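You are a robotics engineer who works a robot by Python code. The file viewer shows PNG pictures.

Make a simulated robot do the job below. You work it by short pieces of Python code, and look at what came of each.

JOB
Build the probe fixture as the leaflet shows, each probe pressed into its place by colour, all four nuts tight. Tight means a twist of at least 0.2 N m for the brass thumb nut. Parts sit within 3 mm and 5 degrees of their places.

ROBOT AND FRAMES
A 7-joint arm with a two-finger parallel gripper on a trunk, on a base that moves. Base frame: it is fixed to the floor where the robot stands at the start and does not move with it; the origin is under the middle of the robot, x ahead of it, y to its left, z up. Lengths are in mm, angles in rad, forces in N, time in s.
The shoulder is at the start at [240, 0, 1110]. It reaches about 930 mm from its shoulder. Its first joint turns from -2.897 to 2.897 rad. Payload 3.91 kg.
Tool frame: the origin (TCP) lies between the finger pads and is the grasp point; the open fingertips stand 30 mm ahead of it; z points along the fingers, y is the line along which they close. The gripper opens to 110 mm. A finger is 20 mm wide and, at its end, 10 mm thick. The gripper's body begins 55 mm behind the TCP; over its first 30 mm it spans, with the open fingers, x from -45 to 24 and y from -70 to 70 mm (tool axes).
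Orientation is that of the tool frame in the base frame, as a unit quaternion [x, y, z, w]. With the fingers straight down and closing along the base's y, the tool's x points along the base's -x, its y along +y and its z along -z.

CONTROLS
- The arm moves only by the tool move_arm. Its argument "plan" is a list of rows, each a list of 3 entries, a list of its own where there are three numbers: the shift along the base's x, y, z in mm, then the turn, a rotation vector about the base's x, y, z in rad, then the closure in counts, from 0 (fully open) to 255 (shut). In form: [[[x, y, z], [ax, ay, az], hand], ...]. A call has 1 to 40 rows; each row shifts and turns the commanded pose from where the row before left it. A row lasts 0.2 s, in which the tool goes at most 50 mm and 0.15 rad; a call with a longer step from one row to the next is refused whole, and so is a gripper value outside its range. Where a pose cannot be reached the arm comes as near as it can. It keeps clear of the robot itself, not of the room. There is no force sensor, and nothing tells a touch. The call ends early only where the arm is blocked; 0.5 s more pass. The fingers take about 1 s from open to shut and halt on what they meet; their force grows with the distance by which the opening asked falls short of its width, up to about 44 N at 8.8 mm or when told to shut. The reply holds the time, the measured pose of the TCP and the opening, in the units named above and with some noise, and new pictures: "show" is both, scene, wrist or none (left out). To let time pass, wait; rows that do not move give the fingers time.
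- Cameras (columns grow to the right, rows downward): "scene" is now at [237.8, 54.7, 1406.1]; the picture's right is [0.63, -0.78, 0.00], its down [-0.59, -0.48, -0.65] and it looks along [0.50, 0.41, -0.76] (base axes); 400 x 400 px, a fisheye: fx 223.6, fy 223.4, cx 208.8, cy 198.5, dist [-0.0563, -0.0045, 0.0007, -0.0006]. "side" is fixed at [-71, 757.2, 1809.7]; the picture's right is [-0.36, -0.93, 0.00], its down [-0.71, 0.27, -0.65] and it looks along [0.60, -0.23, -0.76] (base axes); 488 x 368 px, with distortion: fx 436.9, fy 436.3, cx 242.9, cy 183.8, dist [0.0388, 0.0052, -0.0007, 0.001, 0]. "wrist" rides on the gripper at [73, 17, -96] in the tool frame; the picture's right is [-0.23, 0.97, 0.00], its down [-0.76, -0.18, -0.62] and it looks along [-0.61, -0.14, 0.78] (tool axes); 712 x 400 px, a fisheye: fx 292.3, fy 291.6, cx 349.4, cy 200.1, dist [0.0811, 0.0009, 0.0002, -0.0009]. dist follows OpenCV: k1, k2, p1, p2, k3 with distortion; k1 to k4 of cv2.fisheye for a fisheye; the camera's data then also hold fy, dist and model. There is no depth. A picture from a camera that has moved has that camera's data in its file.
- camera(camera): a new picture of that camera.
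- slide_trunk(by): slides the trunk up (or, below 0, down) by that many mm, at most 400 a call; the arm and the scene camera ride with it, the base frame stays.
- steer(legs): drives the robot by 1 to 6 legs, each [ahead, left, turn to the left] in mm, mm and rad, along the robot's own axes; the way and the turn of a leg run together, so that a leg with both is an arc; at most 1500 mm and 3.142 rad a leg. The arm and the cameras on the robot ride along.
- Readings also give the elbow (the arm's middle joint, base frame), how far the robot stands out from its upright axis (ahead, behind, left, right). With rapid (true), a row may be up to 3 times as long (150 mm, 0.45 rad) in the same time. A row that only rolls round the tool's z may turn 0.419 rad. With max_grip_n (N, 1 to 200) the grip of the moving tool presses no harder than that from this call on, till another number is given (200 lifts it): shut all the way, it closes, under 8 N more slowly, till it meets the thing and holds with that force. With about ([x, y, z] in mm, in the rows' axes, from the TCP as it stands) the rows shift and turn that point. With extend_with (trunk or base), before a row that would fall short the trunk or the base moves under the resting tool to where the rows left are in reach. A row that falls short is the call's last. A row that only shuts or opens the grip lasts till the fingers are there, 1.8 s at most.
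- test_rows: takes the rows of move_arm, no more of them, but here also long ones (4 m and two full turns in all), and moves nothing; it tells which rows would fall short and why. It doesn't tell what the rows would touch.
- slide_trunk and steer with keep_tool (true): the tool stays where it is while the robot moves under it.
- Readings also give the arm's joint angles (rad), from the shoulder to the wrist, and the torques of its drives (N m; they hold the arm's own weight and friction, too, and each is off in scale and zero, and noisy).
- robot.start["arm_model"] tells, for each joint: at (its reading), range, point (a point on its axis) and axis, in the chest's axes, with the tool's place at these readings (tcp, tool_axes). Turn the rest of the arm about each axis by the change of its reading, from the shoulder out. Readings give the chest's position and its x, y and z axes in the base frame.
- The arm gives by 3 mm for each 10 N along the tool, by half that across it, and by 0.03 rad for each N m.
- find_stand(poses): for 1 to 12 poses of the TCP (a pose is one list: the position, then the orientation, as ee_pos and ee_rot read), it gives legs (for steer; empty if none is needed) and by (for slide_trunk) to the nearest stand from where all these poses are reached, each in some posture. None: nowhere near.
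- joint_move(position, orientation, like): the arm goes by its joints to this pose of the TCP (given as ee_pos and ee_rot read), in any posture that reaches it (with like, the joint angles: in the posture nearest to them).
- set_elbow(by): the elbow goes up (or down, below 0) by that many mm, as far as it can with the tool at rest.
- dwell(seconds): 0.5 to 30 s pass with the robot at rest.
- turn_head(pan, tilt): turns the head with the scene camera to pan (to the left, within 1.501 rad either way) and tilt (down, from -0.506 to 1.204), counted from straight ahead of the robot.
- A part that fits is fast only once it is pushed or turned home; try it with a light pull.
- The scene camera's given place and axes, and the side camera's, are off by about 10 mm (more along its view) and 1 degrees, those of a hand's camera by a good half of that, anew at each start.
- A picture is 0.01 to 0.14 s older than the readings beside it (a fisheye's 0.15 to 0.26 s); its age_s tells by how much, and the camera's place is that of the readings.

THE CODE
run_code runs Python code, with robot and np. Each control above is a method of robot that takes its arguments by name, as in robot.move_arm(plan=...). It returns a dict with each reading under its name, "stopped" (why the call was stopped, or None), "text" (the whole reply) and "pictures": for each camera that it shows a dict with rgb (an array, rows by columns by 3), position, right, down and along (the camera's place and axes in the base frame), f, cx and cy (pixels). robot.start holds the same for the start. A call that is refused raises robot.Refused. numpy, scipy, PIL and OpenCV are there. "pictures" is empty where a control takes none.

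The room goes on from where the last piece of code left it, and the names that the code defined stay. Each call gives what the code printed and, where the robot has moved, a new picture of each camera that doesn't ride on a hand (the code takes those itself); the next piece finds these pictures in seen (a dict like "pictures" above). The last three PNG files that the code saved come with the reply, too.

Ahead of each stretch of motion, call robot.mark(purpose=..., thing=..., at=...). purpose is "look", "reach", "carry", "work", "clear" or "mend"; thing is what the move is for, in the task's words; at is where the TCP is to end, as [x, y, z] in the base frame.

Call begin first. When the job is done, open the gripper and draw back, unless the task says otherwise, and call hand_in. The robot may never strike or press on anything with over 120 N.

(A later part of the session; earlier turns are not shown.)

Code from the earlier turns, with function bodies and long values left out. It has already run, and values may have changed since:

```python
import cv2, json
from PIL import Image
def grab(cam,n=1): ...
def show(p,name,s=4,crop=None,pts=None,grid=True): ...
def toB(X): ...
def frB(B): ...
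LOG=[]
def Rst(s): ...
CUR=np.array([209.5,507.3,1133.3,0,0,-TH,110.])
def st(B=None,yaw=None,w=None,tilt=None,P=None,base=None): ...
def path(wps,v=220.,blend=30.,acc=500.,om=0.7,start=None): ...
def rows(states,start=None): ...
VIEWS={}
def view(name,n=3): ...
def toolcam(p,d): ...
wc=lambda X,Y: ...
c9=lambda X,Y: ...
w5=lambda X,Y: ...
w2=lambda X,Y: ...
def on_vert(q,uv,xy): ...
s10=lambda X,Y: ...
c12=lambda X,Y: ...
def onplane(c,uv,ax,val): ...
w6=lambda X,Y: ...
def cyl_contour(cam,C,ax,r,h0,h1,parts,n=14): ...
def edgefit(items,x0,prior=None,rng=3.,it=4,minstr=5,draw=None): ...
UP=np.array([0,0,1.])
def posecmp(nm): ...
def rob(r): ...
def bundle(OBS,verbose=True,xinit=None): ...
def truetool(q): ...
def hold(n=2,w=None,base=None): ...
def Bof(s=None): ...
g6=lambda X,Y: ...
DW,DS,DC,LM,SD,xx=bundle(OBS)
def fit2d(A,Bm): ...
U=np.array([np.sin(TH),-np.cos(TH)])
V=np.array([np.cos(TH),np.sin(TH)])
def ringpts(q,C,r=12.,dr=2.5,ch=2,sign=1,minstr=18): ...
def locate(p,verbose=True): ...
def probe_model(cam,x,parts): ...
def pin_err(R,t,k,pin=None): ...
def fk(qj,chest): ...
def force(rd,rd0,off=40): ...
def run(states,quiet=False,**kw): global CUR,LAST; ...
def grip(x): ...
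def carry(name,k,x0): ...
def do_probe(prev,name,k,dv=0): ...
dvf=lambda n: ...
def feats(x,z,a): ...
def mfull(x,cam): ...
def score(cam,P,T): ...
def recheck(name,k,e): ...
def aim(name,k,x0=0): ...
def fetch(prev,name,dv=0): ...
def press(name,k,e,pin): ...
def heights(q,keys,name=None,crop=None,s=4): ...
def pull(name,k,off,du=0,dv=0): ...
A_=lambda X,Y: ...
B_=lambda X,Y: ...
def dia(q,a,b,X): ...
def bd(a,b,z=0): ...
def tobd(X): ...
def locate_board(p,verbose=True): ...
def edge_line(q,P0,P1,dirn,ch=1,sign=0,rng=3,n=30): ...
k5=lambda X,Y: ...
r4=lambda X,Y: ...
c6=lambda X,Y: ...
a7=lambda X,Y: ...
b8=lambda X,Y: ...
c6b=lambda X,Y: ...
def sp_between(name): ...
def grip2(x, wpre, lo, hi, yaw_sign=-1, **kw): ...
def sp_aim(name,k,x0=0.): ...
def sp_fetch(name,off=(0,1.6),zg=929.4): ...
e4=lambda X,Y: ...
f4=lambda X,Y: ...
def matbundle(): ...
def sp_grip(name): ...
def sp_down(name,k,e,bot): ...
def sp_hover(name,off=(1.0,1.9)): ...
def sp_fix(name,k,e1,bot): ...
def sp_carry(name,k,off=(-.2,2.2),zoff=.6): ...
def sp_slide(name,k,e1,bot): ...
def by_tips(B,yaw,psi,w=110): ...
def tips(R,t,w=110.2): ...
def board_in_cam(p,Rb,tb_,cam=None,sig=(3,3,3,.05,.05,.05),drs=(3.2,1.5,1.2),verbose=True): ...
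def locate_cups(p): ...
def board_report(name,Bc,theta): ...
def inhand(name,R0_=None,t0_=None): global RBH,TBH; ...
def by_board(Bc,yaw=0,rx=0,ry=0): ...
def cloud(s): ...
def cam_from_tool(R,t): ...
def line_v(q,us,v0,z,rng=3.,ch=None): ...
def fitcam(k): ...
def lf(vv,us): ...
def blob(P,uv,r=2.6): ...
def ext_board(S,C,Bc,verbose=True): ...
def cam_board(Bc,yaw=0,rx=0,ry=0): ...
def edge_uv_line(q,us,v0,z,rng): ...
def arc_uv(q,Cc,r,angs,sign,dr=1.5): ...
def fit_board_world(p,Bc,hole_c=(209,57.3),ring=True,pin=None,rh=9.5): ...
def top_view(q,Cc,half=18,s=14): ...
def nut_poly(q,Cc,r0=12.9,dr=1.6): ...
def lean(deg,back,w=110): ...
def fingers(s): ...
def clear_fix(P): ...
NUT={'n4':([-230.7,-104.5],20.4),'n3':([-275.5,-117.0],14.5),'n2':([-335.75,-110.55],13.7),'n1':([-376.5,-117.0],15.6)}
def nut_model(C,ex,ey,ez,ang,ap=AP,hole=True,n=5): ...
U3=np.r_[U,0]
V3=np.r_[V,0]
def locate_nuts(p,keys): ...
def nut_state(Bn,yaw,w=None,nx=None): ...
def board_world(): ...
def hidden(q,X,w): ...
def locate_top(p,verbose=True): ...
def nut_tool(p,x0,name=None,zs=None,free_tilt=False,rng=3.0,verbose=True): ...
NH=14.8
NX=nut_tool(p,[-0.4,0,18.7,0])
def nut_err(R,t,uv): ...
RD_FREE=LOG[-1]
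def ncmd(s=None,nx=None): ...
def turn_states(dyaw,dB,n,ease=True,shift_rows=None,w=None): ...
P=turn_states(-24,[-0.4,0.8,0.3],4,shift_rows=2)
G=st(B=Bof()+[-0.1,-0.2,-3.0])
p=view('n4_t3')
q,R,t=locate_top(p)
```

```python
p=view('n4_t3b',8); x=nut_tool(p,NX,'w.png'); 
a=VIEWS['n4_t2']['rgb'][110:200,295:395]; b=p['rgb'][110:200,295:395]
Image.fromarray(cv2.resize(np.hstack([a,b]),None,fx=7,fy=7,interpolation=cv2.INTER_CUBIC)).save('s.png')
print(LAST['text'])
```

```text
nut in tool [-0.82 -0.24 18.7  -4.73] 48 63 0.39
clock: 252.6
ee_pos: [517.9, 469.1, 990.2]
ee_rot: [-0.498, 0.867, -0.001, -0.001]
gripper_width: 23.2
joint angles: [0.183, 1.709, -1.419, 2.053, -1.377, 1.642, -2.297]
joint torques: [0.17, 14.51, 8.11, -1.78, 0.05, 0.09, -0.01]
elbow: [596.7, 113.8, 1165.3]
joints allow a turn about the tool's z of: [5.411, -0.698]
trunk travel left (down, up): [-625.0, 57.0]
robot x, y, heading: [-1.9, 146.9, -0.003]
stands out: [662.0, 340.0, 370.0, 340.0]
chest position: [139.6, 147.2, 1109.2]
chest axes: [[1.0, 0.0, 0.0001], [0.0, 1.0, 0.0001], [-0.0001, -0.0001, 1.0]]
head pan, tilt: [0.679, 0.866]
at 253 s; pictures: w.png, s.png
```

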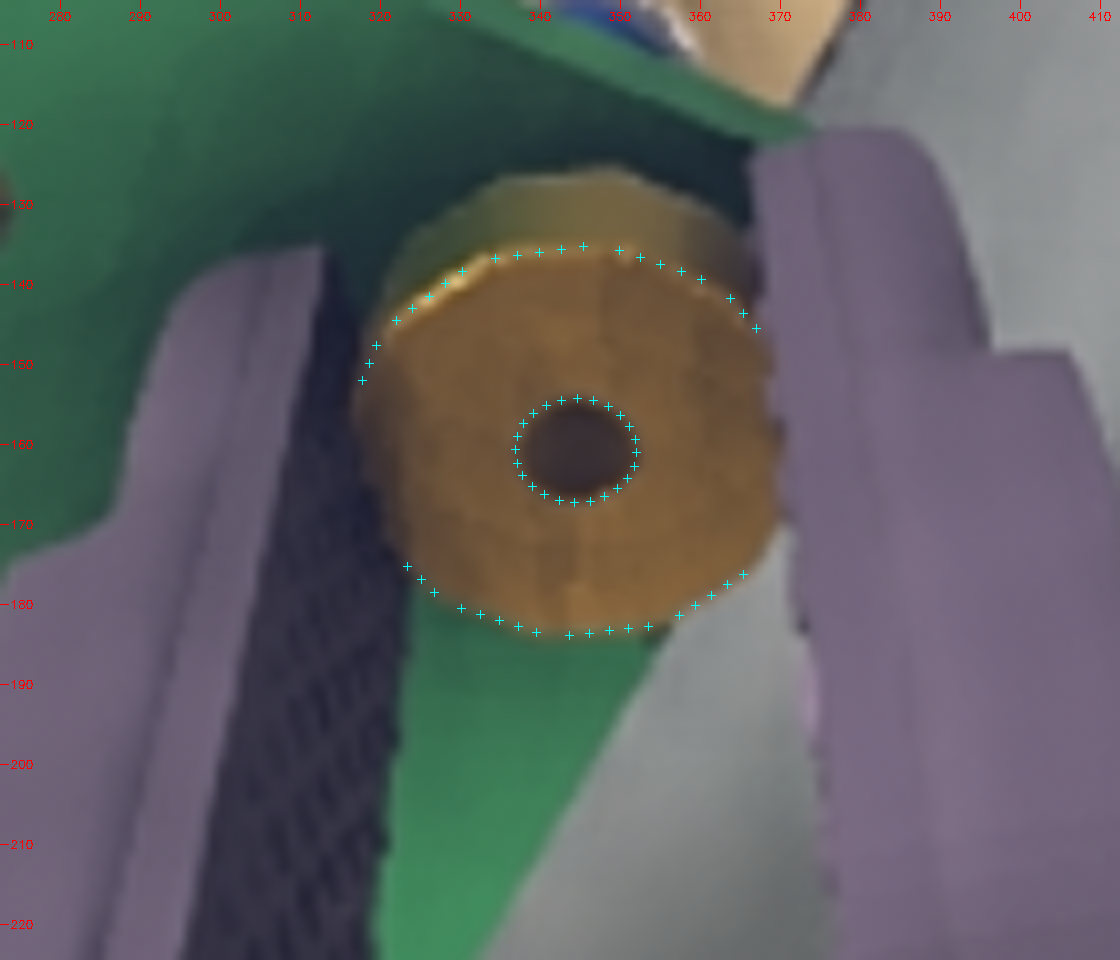

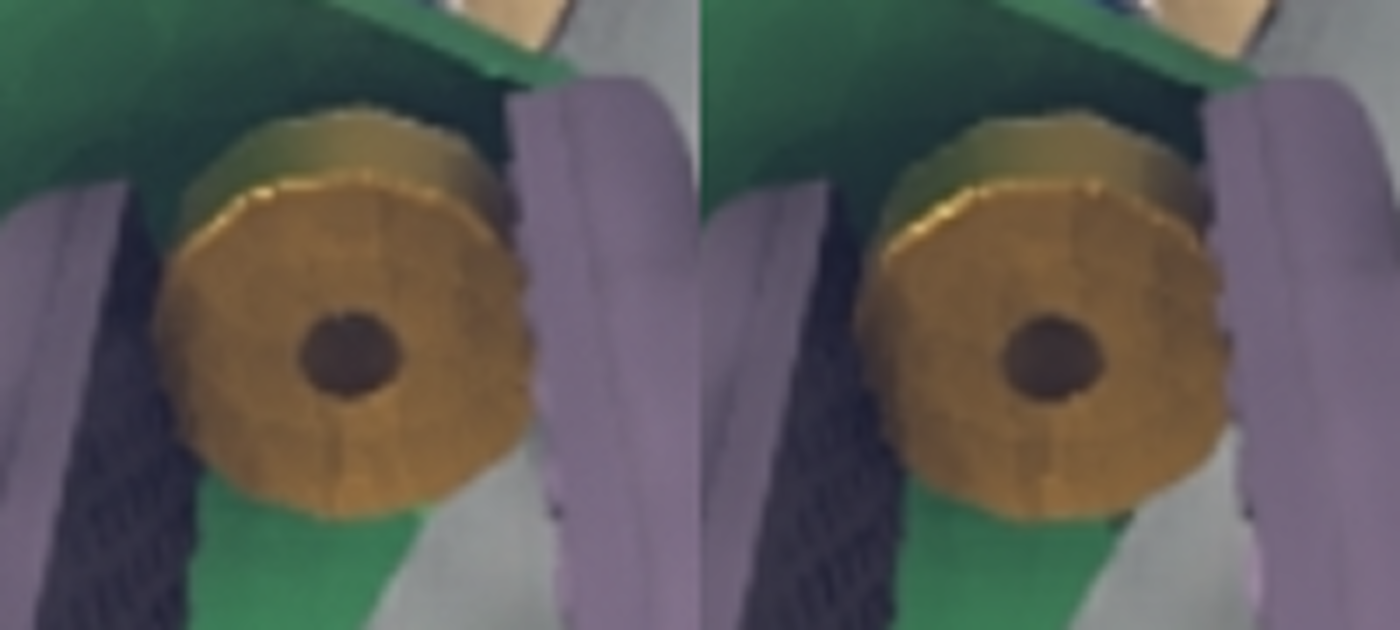

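```python
def roll(dyaw,step=23.5,w=None,ease=True):
    """pure roll rows, dyaw in degrees (below 0 is clockwise from above)"""
    n=int(np.ceil(abs(dyaw)/step+(1 if ease else 0))); v=np.ones(n)
    if ease and n>=3: v[0]=v[-1]=.5
    y0=np.degrees(CUR[5]); return [st(yaw=y0+dyaw*a,w=w) for a in np.cumsum(v)/v.sum()]
def nut_world(name,uv,pic=None):
    """height and turn of a nut that sits on the stud at uv"""
    p=view(name); q,R,t=locate_top(p); top=frB([uv[0],uv[1],972.])[0]; x0=R.T@(top-t); tc=toolcam(p,DW); w=p['rd']['gripper_width']/2
    ya=np.degrees(np.arctan2(R[:2,1]@V,R[:2,1]@U)); best=None
    for z0,a0 in[(z0,a0) for z0 in(969.5,971.5) for a0 in(0,10,20)]:
        P=(nut_model(frB([uv[0],uv[1],z0])[0],U3,V3,UP,np.radians(ya+a0))[0]-t)@R; c=tc['position']; m=np.ones(len(P),bool)
        for s_ in np.linspace(.55,.995,40):
            X=c+(P-c)*s_; m&=~((np.abs(X[:,0])<10.8)&(np.abs(X[:,1])>w-.3)&(np.abs(X[:,1])<w+15)&(X[:,2]<30))
        fun=lambda x:[a[m] for a in nut_model(frB([uv[0],uv[1],x[0]])[0]+R[:,1]*x[2],U3,V3,UP,np.radians(x[1]))]
        x,inf=edgefit([(q,fun)],[z0,ya+a0,0],prior=[10,30,1],rng=2.6,it=4)
        sc=inf['n']/inf['of']-inf['med']
        if best is None or sc>best[0]: best=(sc,x,inf)
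    _,x,inf=best; rel=(x[1]-ya+15)%30-15
    print(name,'nut top %.2f gap %.2f'%(x[0],x[0]-NH-954.1),'flats at %.1f, to pads %.1f'%(x[1]%30,rel),'side %.2f'%x[2],inf['n'],inf['of'],inf['med'],'| stud in tool',(R.T@(frB([uv[0],uv[1],x[0]])[0]-t)).round(2),'w',p['rd']['gripper_width'],'tau7',p['rd']['joint torques'][6])
    if pic:
        u_=inf['uv'][0]; c=u_.mean(0); show(p,pic,8,crop=(c[0]-70,c[1]-55,c[0]+70,c[1]+65),pts=u_)
    return dict(top=x[0],gap=x[0]-NH-954.1,ang=x[1]%30,rel=rel,tool=R.T@(frB([uv[0],uv[1],x[0]])[0]-t),R=R,t=t)
FL=(-98,-42);BL=(-98,42);FR=(98,-42);BR=(98,42)
n0=nut_world('n4_t3c',FL)
P=roll(-144); run(P+hold(2,base=P[-1])); print(force(LOG[-1],RD_FREE,30))
n1=nut_world('n4_t4',FL,'w.png')
```

```text
top: holes 11 edge pts 30 cost 7.5 tool-cmd [-0.8  -1.42  0.13] rot [-0.27 -0.14 -0.04] sd [0.13 0.17 0.16]
n4_t3c nut top 973.43 gap 4.53 flats at 27.7, to pads -10.3 side -0.00 53 62 0.27 | stud in tool [-0.02 -0.03 17.56] w 23.2 tau7 -0.01
t 254.7 stopped None pos [519.4, 470.3, 989.7] B [-98.  -39.7 989.7] yaw -106.09 zdir [-0.     0.009 -1.   ] w 23.2
   q [0.206, 1.874, -1.522, 2.058, -1.281, 1.464, 0.18] tau [0.87, 14.52, 7.64, -1.91, 0.69, 1.22, -0.01] elbow [581.5, 115.1, 1217.8] chest [139.7, 147.5, 1111.2]
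[-4.32  2.39  0.84 -0.03]
top: holes 2 edge pts 20 cost 2.2 tool-cmd [-1.05 -1.18 -0.26] rot [ 0.21  0.53 -0.09] sd [0.4  0.36 0.54]
n4_t4 nut top 972.50 gap 3.60 flats at 5.5, to pads -8.4 side 0.07 60 61 0.21 | stud in tool [-0.54 -0.21 18.09] w 23.2 tau7 -0.01
at 255 s; pictures: scene, side, w.png
```

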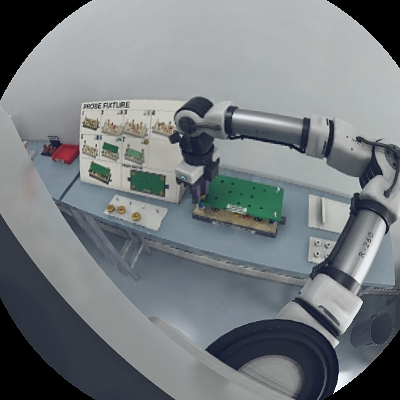

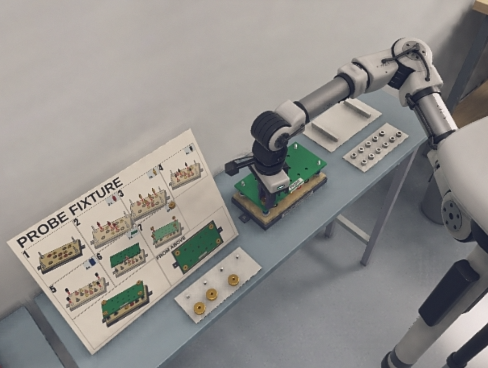

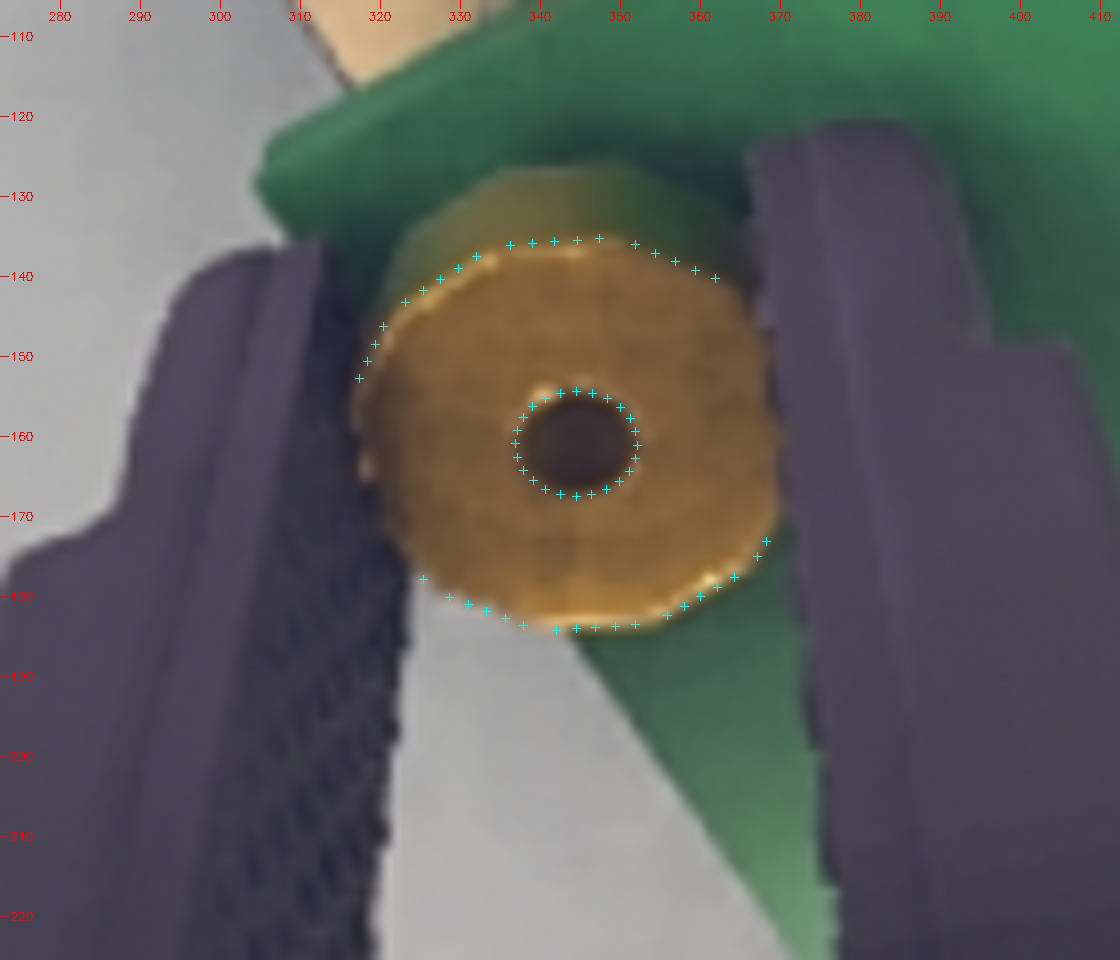

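```python
print(LAST["joints allow a turn about the tool's z of"])
P=roll(-156); run(P+hold(2,base=P[-1])); print(force(LOG[-1],RD_FREE,30),LAST["joints allow a turn about the tool's z of"])
n2=nut_world('n4_t5',FL,'w.png'); x=nut_tool(VIEWS['n4_t5'],NX); show(VIEWS['n4_t5'],'s.png',2)
```

```text
[2.793, -3.142]
t 256.8 stopped None pos [518.1, 469.0, 990.2] B [-97.3 -41.4 990.2] yaw 97.72 zdir [ 0.003  0.001 -1.   ] w 23.2
   q [0.204, 1.934, -1.557, 2.058, -1.244, 1.417, 2.889] tau [-0.33, 14.29, 7.79, -2.12, 0.75, 0.53, -0.02] elbow [576.1, 113.7, 1240.3] chest [139.9, 147.6, 1110.3]
[-1.37  2.16  1.73 -0.02] [0.175, -5.934]
top: holes 4 edge pts 38 cost 8.3 tool-cmd [-0.52 -1.15 -0.48] rot [ 0.12 -0.12 -0.18] sd [0.22 0.23 0.21]
n4_t5 nut top 972.59 gap 3.69 flats at 28.9, to pads -9.0 side -0.05 60 62 0.27 | stud in tool [-0.32  0.32 17.79] w 23.2 tau7 -0.02
nut in tool [-0.81  0.18 18.7  -5.51] 52 63 0.3
at 257 s; pictures: scene, side, w.png, s.png
```

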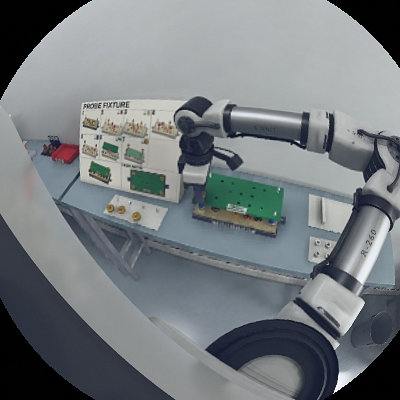

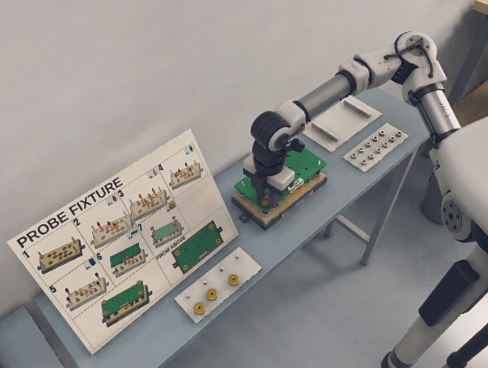

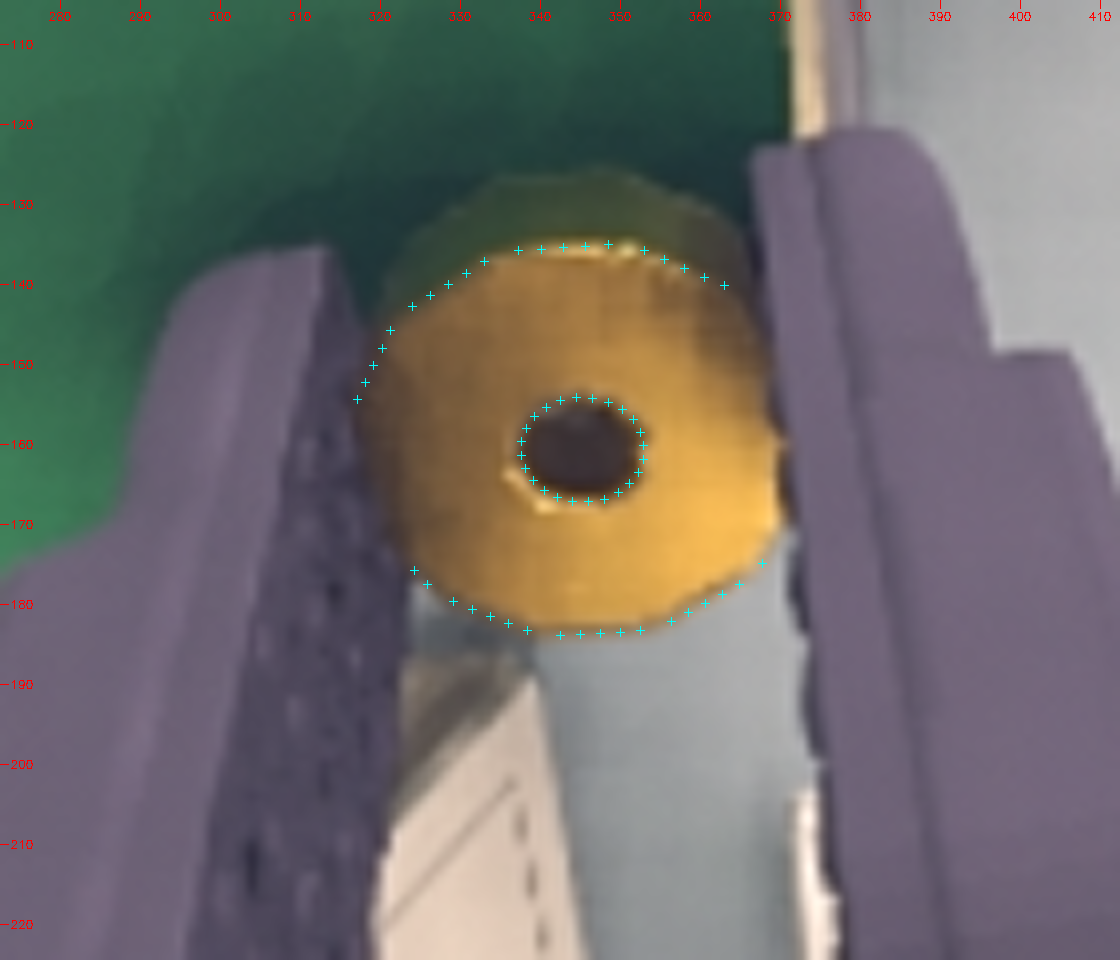

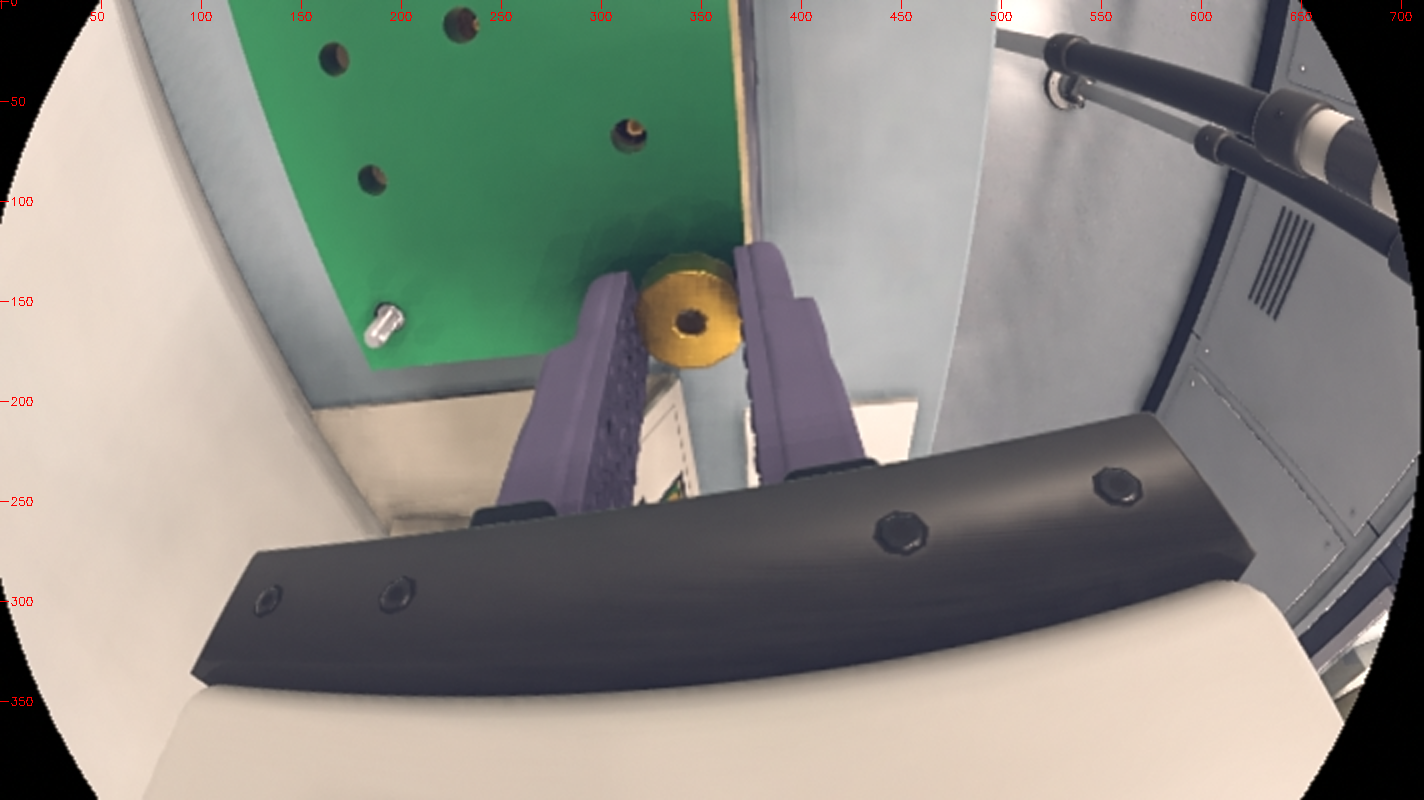

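```python
def wind_back(back,dB=(0,0,0),wo=31.):
    s0=st(w=wo); y0=np.degrees(CUR[5]); s1=st(B=Bof()+dB,yaw=y0+8,w=wo); rest=back-8
    n=int(np.ceil(rest/23.7+.5)); v=np.ones(n); v[-1]=.5
    return [s0,s1]+[st(yaw=y0+8+rest*a,base=s1) for a in np.cumsum(v)/v.sum()]
def roll_from(s,dyaw,step=23.7):
    n=int(np.ceil(abs(dyaw)/step+1)); v=np.ones(n)
    if n>=3: v[0]=v[-1]=.5
    return [st(yaw=np.degrees(s[5])+dyaw*a,base=s) for a in np.cumsum(v)/v.sum()]
def stroke(back,fwd,dB=(0,0,0),**kw):
    A=wind_back(back,dB); c=st(w=0,base=A[-1]); P=roll_from(c,-fwd)
    return run(A+[c]+P+hold(2,base=P[-1]),**kw)
stroke(330,330,(0,0,-0.8)); print(force(LOG[-1],RD_FREE,30))
n3=nut_world('n4_t6',FL,'w.png')
```

```text
t 265.2 stopped None pos [516.6, 469.1, 988.0] B [-97.9 -42.7 988. ] yaw 97.98 zdir [ 0.001  0.006 -1.   ] w 23.2
   q [0.202, 1.922, -1.548, 2.056, -1.25, 1.424, 2.89] tau [2.68, 15.19, 8.3, -2.6, 0.25, 1.5, 0.02] elbow [579.2, 114.4, 1232.7] chest [140.3, 149.2, 1109.2]
[-6.15  0.6  -1.85 -0.06]
top: holes 3 edge pts 40 cost 8.8 tool-cmd [-2.71 -1.5  -1.48] rot [0.13 0.28 0.01] sd [0.24 0.23 0.23]
n4_t6 nut top 971.39 gap 2.49 flats at 13.2, to pads 5.2 side -0.13 59 64 0.25 | stud in tool [ 2.03  0.3  17.18] w 23.2 tau7 0.02
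at 265 s; pictures: scene, side, w.png
```

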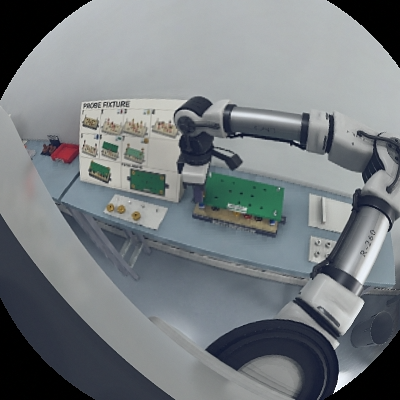

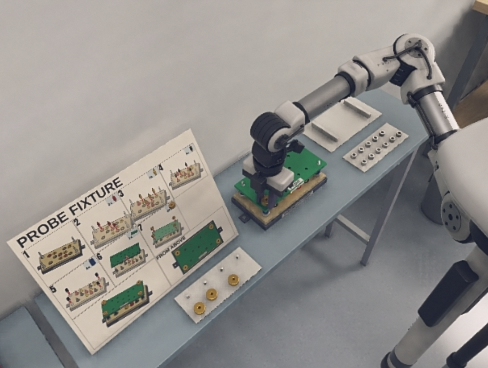

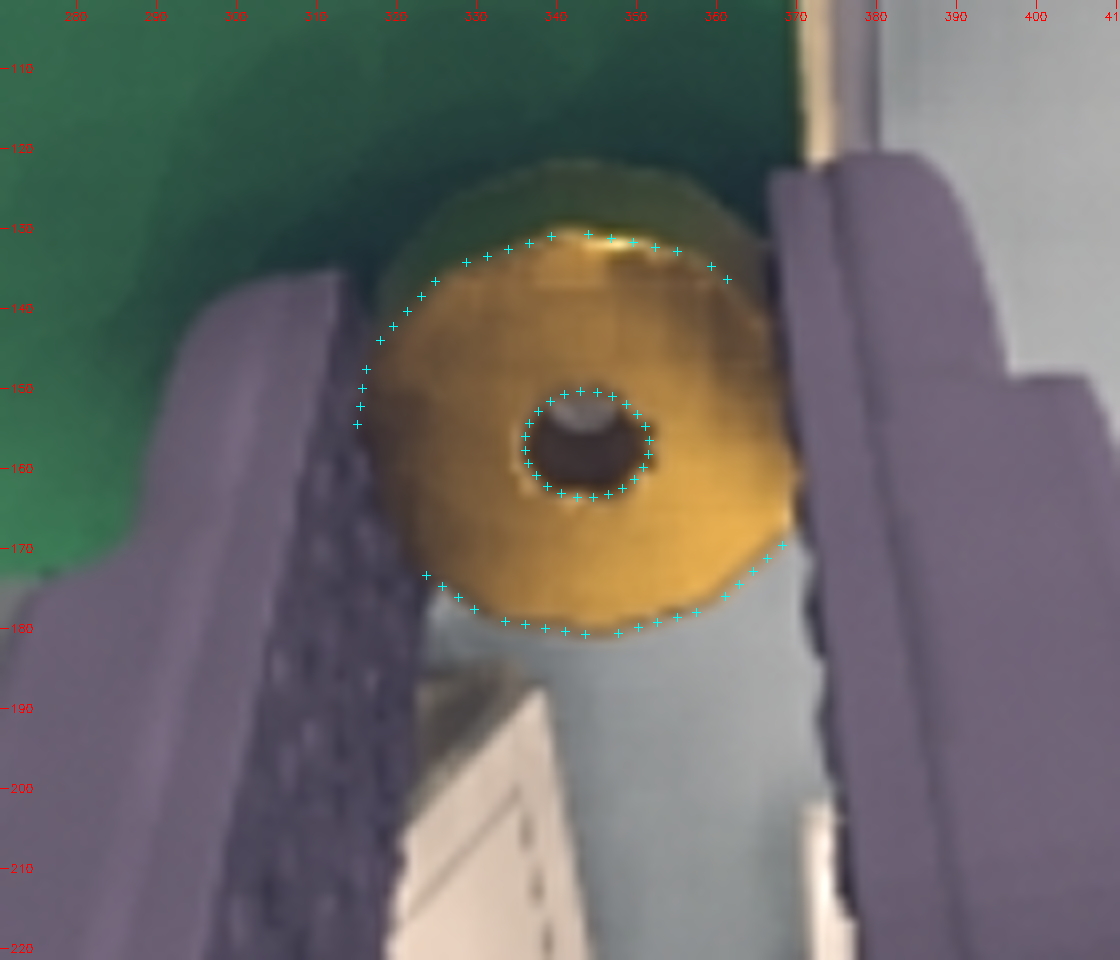

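```python
def tool_off(name,uv,top):
    p=view(name,2); q,R,t=locate_top(p,False); d=R.T@(frB([uv[0],uv[1],top])[0]-t); return d,R
def stroke2(name,uv,back,fwd,top,dz=-1.0,tol=.7,settle=2,**kw):
    A=wind_back(back,(0,0,dz)); run(A+hold(settle,base=A[-1]),quiet=True)
    d,R=tool_off(name+'_o',uv,top); print('stud in tool before closing',d.round(2),'q7',LAST['joint angles'][6],'elbow',LAST['elbow'][2])
    pre=[]
    if np.hypot(d[0],d[1])>tol: pre=[st(P=CUR[:3]+R[:,0]*d[0]+R[:,1]*d[1])]
    c=st(w=0,base=pre[-1] if pre else None); P=roll_from(c,-fwd)
    run(pre+[c]+P+hold(2,base=P[-1]),**kw); print(force(LOG[-1],RD_FREE,30))
stroke2('n4_t7',FL,330,330,971.2,dz=-0.6)
n4=nut_world('n4_t7',FL,'w.png')
```

```text
stud in tool before closing [-0.56 -0.24 16.84] q7 -2.808 elbow 1135.0
t 273.8 stopped None pos [516.7, 469.5, 987.0] B [-98.2 -42.5 987. ] yaw 97.98 zdir [ 0.003  0.005 -1.   ] w 23.7
   q [0.206, 1.965, -1.574, 2.059, -1.225, 1.381, 2.876] tau [2.3, 15.06, 7.95, -2.77, 0.17, 1.54, 0.01] elbow [574.9, 114.3, 1246.9] chest [140.3, 149.2, 1109.1]
[-6.06  0.38 -1.23 -0.05]
top: holes 3 edge pts 39 cost 7.7 tool-cmd [-2.34 -1.44 -1.55] rot [ 0.17  0.33 -0.13] sd [0.24 0.23 0.22]
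n4_t7 nut top 970.68 gap 1.78 flats at 0.4, to pads -7.5 side -0.08 57 64 0.3 | stud in tool [ 1.66  0.31 17.21] w 23.7 tau7 0.01
at 274 s; pictures: scene, side, w.png
```

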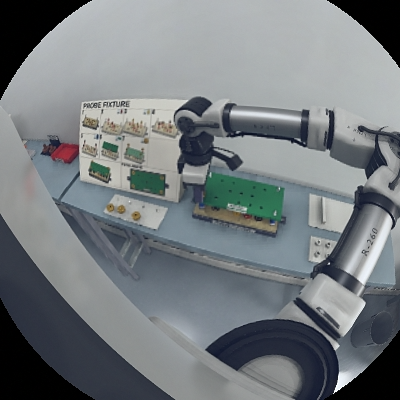

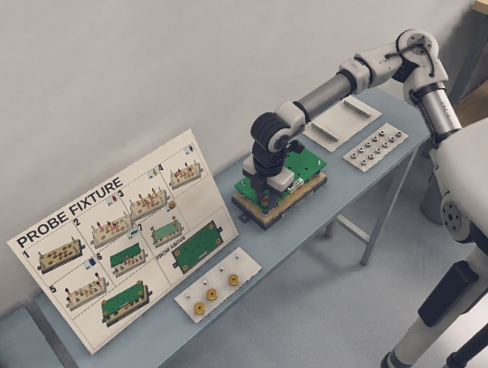

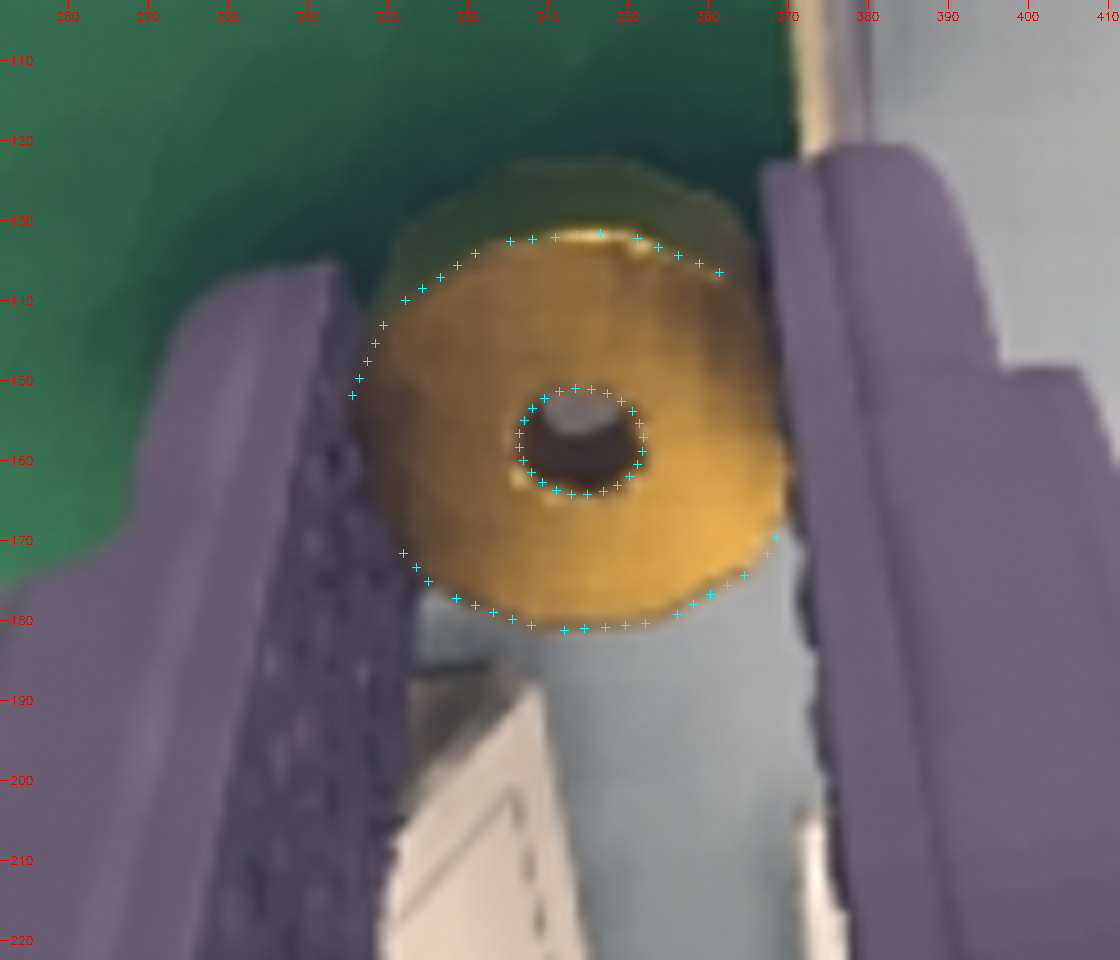

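```python
stroke2('n4_t8',FL,330,330,970.6,dz=-0.6)
n5=nut_world('n4_t8',FL,'w.png')
```

```text
stud in tool before closing [-0.54 -0.   17.68] q7 -2.81 elbow 1127.0
t 282.6 stopped None pos [517.0, 470.3, 986.4] B [-98.9 -41.9 986.4] yaw 97.88 zdir [-0.002  0.004 -1.   ] w 23.2
   q [0.202, 1.946, -1.567, 2.058, -1.236, 1.396, 2.883] tau [1.09, 14.78, 8.54, -2.96, 0.51, 1.18, -0.02] elbow [574.0, 115.7, 1243.7] chest [139.6, 148.6, 1110.4]
[-4.17  1.38 -1.74 -0.02]
top: holes 3 edge pts 40 cost 8.8 tool-cmd [-2.46 -1.45 -1.12] rot [ 0.05  0.22 -0.22] sd [0.24 0.23 0.23]
n4_t8 nut top 969.81 gap 0.91 flats at 14.4, to pads 6.6 side -0.08 58 63 0.22 | stud in tool [ 1.76  0.28 17.92] w 23.2 tau7 -0.02
at 283 s; pictures: scene, side, w.png
```

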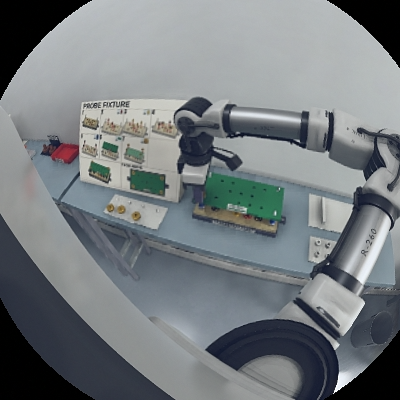

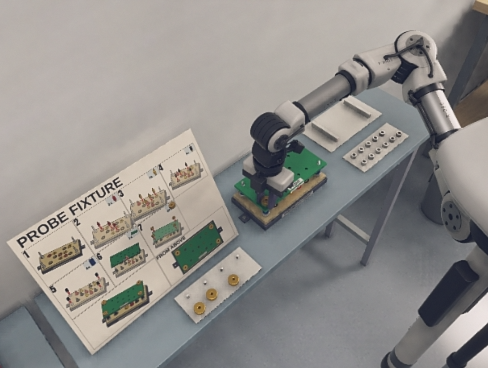

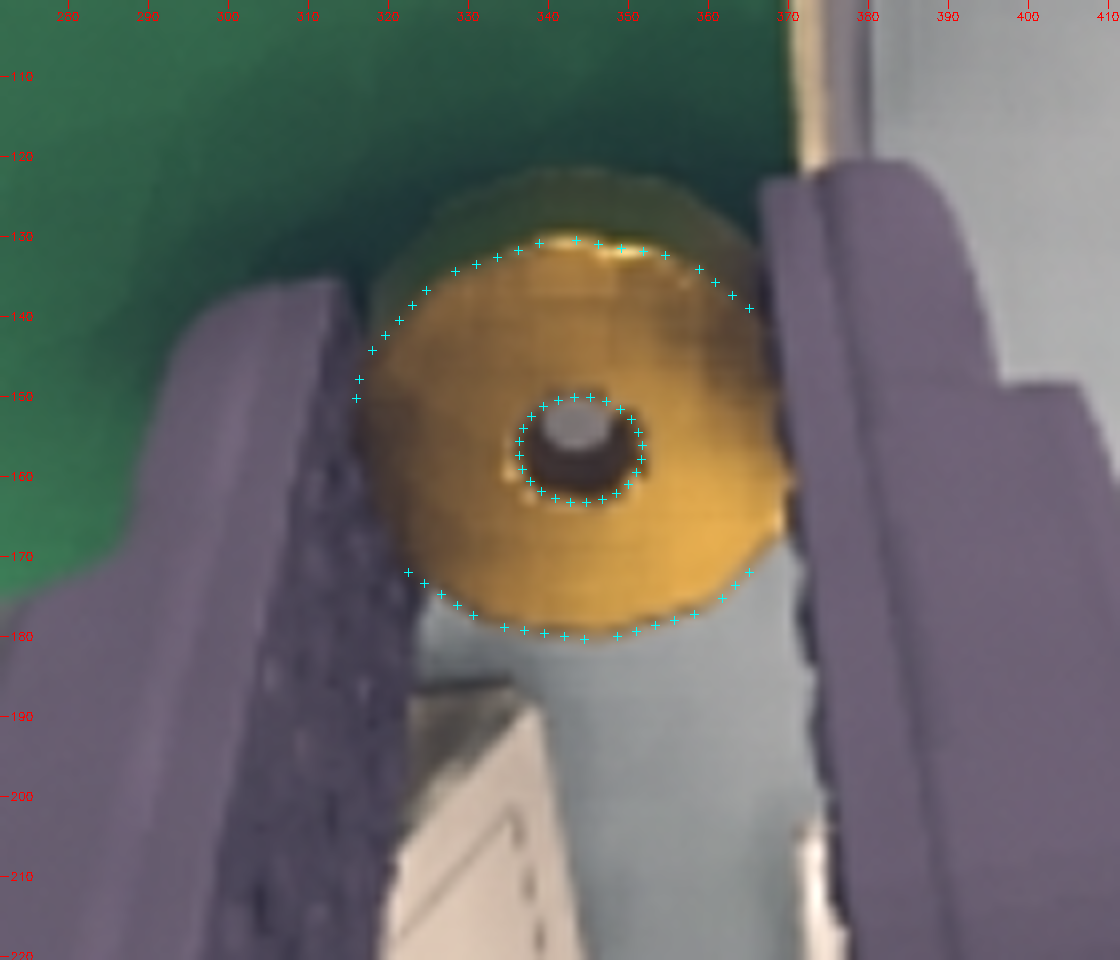

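```python
A=wind_back(330,(0,0,-0.7)); run(A+hold(2,base=A[-1]),quiet=True)
d,R=tool_off('n4_t9o',FL,969.7); print('stud in tool',d.round(2))
c=st(w=0); P=roll_from(c,-94); run([c]+P,quiet=True)
def tq(): return LAST['joint torques'][6]
tot=94
for i in range(5):
    print('turned',tot,'tau7',tq(),'q7',LAST['joint angles'][6],'w',LAST['gripper_width'])
    n=nut_world('n4_u%d'%i,FL,'w.png')
    if abs(tq())>.12 or tot>=329: break
    run(roll_from(CUR,-47.2),quiet=True); tot+=47.2
```

```text
stud in tool [-0.27 -0.02 18.17]
turned 94 tau7 0.02 q7 -1.171 w 25.2
top: holes 0 edge pts 0 cost 0.0 tool-cmd [-0.82 -2.43 -0.55] rot [0.02 0.13 0.  ] sd [1.5 1.5 1.5]
n4_u0 nut top 969.25 gap 0.35 flats at 9.8, to pads 5.8 side -0.52 73 73 0.27 | stud in tool [-0.91  0.32 18.36] w 25.2 tau7 0.02
turned 141.2 tau7 0.04 q7 -0.358 w 25.2
top: holes 0 edge pts 8 cost 0.8 tool-cmd [-1.4  -1.15 -1.45] rot [0.21 0.26 0.05] sd [0.58 1.24 1.1 ]
n4_u1 nut top 968.89 gap -0.01 flats at 22.6, to pads 5.7 side 0.43 67 68 0.18 | stud in tool [-0.58 -0.58 17.81] w 25.2 tau7 0.04
turned 188.39999999999998 tau7 0.04 q7 0.449 w 24.8
top: holes 3 edge pts 24 cost 7.5 tool-cmd [-0.96 -0.78 -1.59] rot [0.01 0.32 0.27] sd [0.31 0.33 0.31]
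n4_u2 nut top 967.99 gap -0.91 flats at 8.4, to pads 8.5 side 0.16 65 68 0.19 | stud in tool [-0.62 -0.45 18.58] w 24.8 tau7 0.04
turned 235.59999999999997 tau7 0.15 q7 1.246 w 23.6
top: holes 9 edge pts 33 cost 9.7 tool-cmd [-0.6  -2.35 -1.36] rot [0.27 0.18 0.45] sd [0.13 0.17 0.2 ]
n4_u3 nut top 968.26 gap -0.64 flats at 7.1, to pads -5.7 side -0.26 58 65 0.13 | stud in tool [ 0.8   0.09 18.54] w 23.6 tau7 0.15
at 293 s; pictures: scene, side, w.png
```

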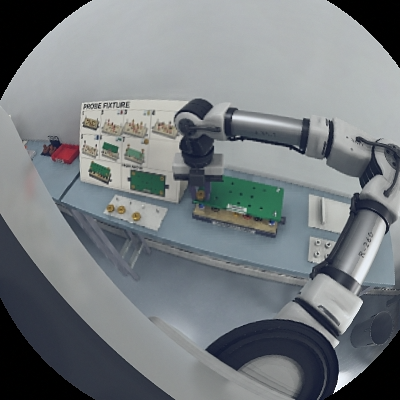

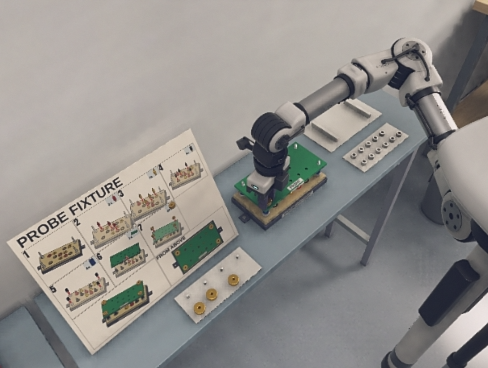

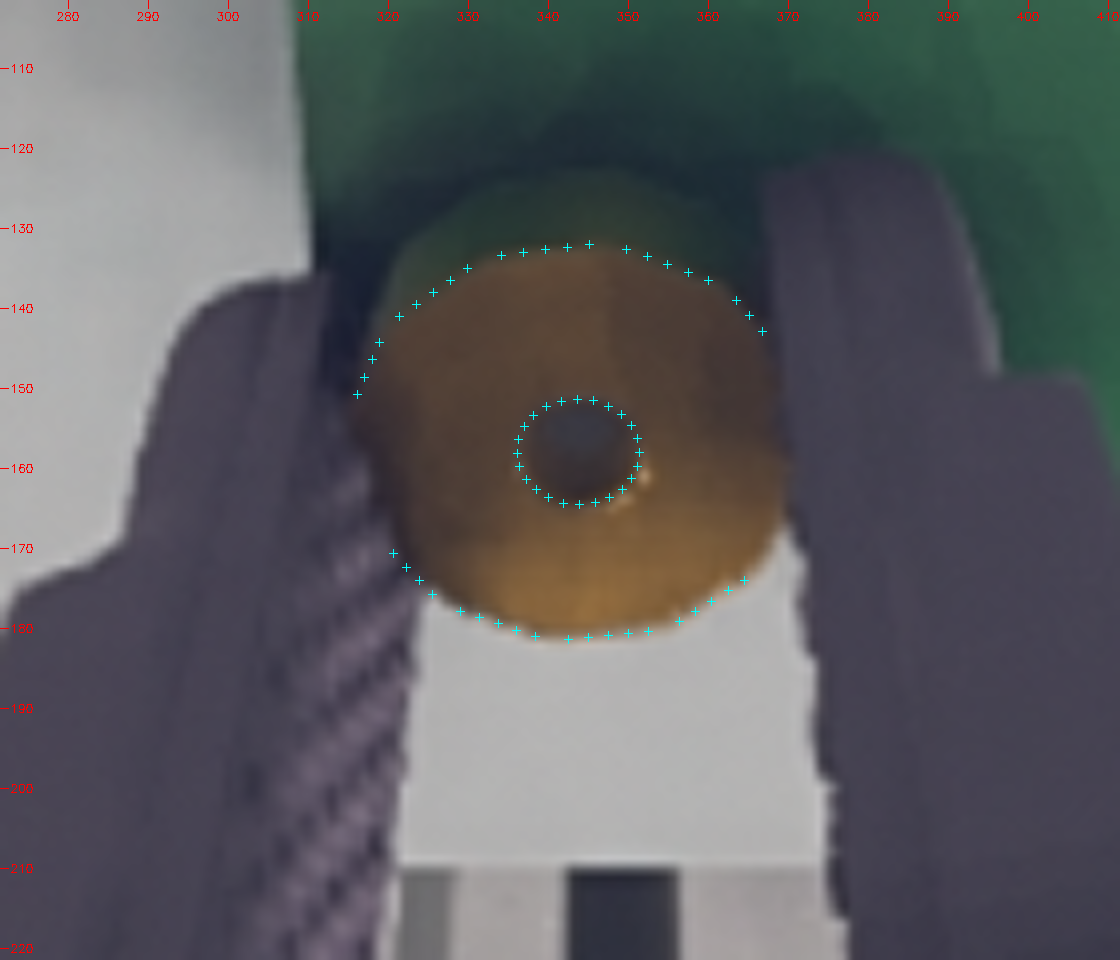

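```python
print([ (l['joint angles'][6],l['joint torques'][6]) for l in LOG[-22:]])
n=nut_world('n4_v0',FL)
s=st(yaw=np.degrees(CUR[5])-4); s2=st(yaw=np.degrees(CUR[5])-10)
run([st(),s,s2],max_grip_n=200)
n=nut_world('n4_v1',FL,'w.png')
```

```text
[(-0.134, -0.01), (-1.712, 0.03), (-1.707, -0.01), (-1.707, -0.01), (-2.709, 0.02), (-2.712, -0.04), (-2.707, -0.01), (-2.295, -0.06), (-2.297, 0.0), (-2.297, -0.01), (0.18, -0.01), (2.889, -0.02), (2.89, 0.02), (-2.808, -0.05), (2.876, 0.01), (-2.81, 0.03), (2.883, -0.02), (-2.813, 0.04), (-1.171, 0.02), (-0.358, 0.04), (0.449, 0.04), (1.246, 0.15)]
top: holes 9 edge pts 32 cost 9.3 tool-cmd [-0.62 -2.36 -1.3 ] rot [0.27 0.19 0.46] sd [0.13 0.17 0.2 ]
n4_v0 nut top 968.33 gap -0.57 flats at 6.5, to pads -6.3 side -0.29 58 65 0.11 | stud in tool [ 0.8   0.11 18.53] w 23.6 tau7 0.15
t 294.2 stopped None pos [517.8, 468.6, 986.9] B [-97.  -41.8 986.9] yaw -176.42 zdir [-0.001  0.006 -1.   ] w 22.9
   q [0.206, 1.895, -1.543, 2.063, -1.272, 1.44, 1.403] tau [2.22, 15.59, 10.43, -4.2, -0.28, 0.25, 0.5] elbow [579.2, 111.3, 1228.8] chest [139.6, 146.5, 1111.7]
top: holes 7 edge pts 42 cost 52.8 tool-cmd [-0.84 -1.99 -0.72] rot [0.12 0.37 2.3 ] sd [0.16 0.22 0.21]
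n4_v1 nut top 968.37 gap -0.53 flats at 29.9, to pads -4.8 side -0.55 51 62 0.2 | stud in tool [ 0.46  0.25 19.07] w 22.9 tau7 0.5
at 294 s; pictures: scene, side, w.png
```

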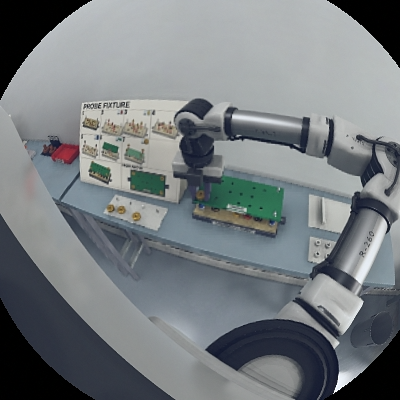

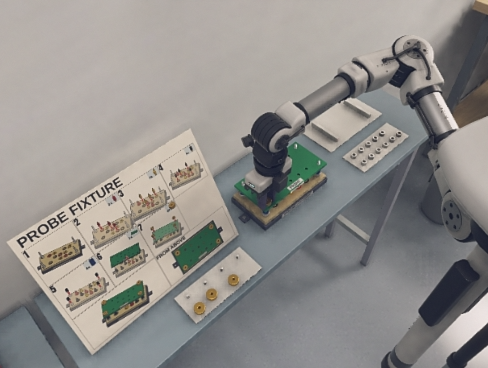

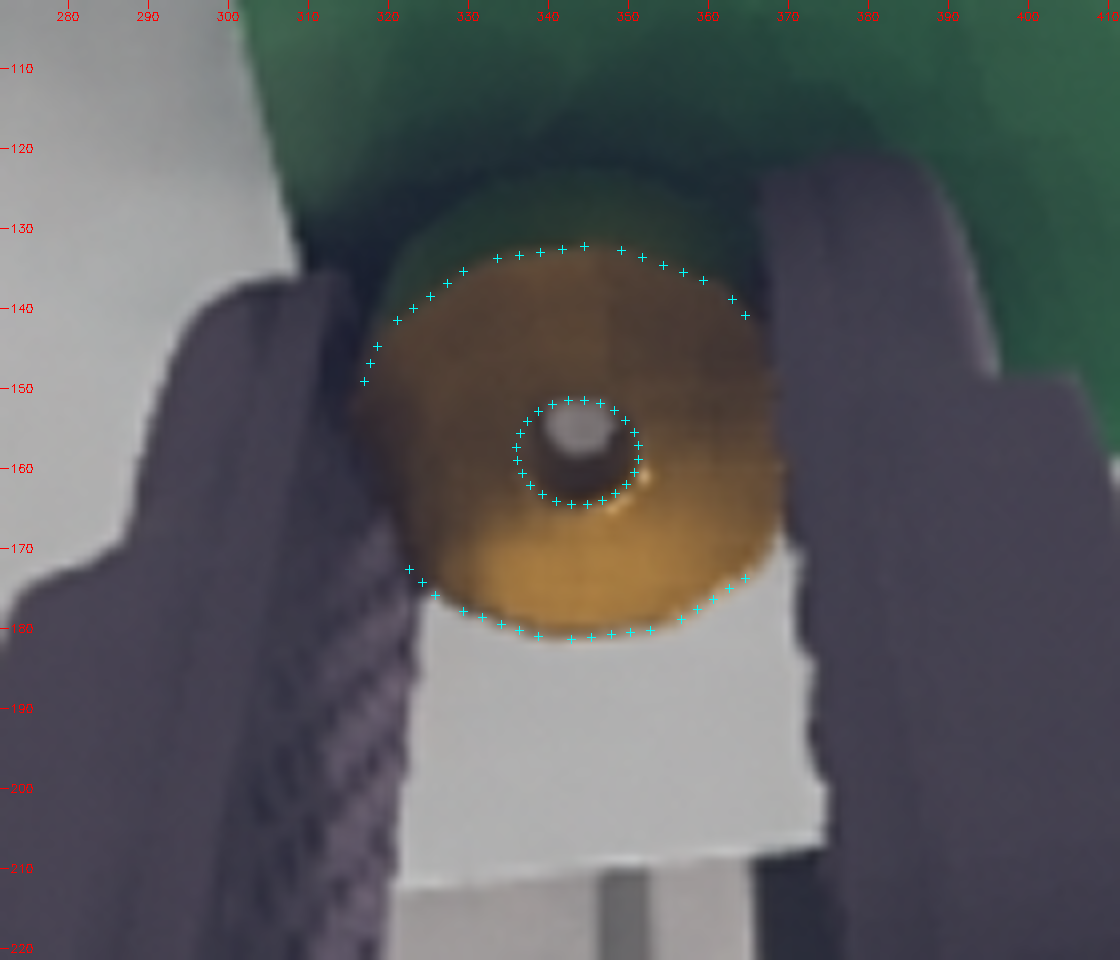

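```python
def leaflet_clear(P):
    """least distance of the hand camera's housing and the gripper's body from the leaflet"""
    tc=toolcam(VIEWS['v1'],DW); box=np.array([tc['position']+a*tc['right']+b*tc['down']-c*tc['along'] for a in(-17,0,17) for b in(-17,0,17) for c in(0,15,30)])
    body=np.array([[x,y,z] for x in(-24,24) for y in(-70,70) for z in(-55,-85)]); pts=np.vstack([box,body]); best=1e9; Q=np.vstack([CUR[None],P])
    d=np.array([150,265.]); L=np.linalg.norm(d); d/=L
    for a,b in zip(Q[:-1],Q[1:]):
        for t in(.25,.5,.75,1):
            s=a+(b-a)*t; X=toB(Rst(s).apply(pts)+s[:3]); r=X[:,1:]-[-27,881]; al=np.clip(r@d,0,L); e=np.linalg.norm(r-al[:,None]*d,axis=1)
            best=min(best,np.hypot(e,np.maximum(X[:,0]+177,0)).min())
    return round(best,1)
def go_nut(key,yaw,zup=1026):
    c,_=NUT[key]; b=Bof(); y0=np.degrees(CUR[5])
    robot.mark(purpose='clear',thing='brass thumb nut',at=[float(x) for x in frB(b+[0,0,25])[0].round(1)])
    run([st(w=37)],quiet=True)
    H=st(B=[c[0]+0.6,c[1]+2.0,942],yaw=yaw,w=37,tilt=[0,0]); dirv=np.r_[Bof(H)[:2]-b[:2],0]; dirv/=np.linalg.norm(dirv)
    W0=st(B=b+[0,0,16],yaw=y0+np.sign(yaw-y0)*3); W1=st(B=np.r_[(b+dirv*25)[:2],zup],yaw=y0+(yaw-y0)*.16); W2=st(B=np.r_[(Bof(H)-dirv*14)[:2],1002],yaw=y0+(yaw-y0)*.86)
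    P=path([(W0,80,8),(W1,150,25),(W2,230,40),(H,110)],acc=320,om=0.73); print('rows',len(P),'clear',clear_fix(P[2:]) if False else '',leaflet_clear(P))
    tr=robot.test_rows(plan=rows(P))['text']; assert 'every row' in tr,tr
    robot.mark(purpose='reach',thing='brass thumb nut',at=[float(x) for x in frB([c[0],c[1],917.8])[0].round(1)])
    run(list(P)+hold(3,base=H))
go_nut('n3',-75.5)
p=view('n3_h'); q,R,t,inf=locate_nuts(p,['n3']); x0=R.T@(frB([*NUT['n3'][0],899.13])[0]-t); print('nut in tool',x0.round(2))
show(p,'w.png',2,pts=inf['uv'][0][::3])
S=grab('side',8); show(S,'s.png',8,crop=(160,140,340,310))
```

```text
rows 16 clear  64.3
t 299.4 stopped None pos [381.9, 604.9, 940.8] B [-273.8 -118.   940.8] yaw -75.20 zdir [-0.003 -0.001 -1.   ] w 37.1
   q [-0.323, 1.714, -1.581, 1.883, -1.435, 1.517, -0.003] tau [0.31, 16.99, 9.59, -1.49, 0.07, 0.01, 0.05] elbow [566.4, 295.2, 1159.0] chest [139.8, 146.8, 1109.2]
nuts 60 84 0.35 tool-cmd [-2.8  -3.13  3.64] rot [-0.06  0.02  0.35]
nut in tool [-2.44  0.57 46.51]
at 299 s; pictures: scene, side, w.png, s.png
```

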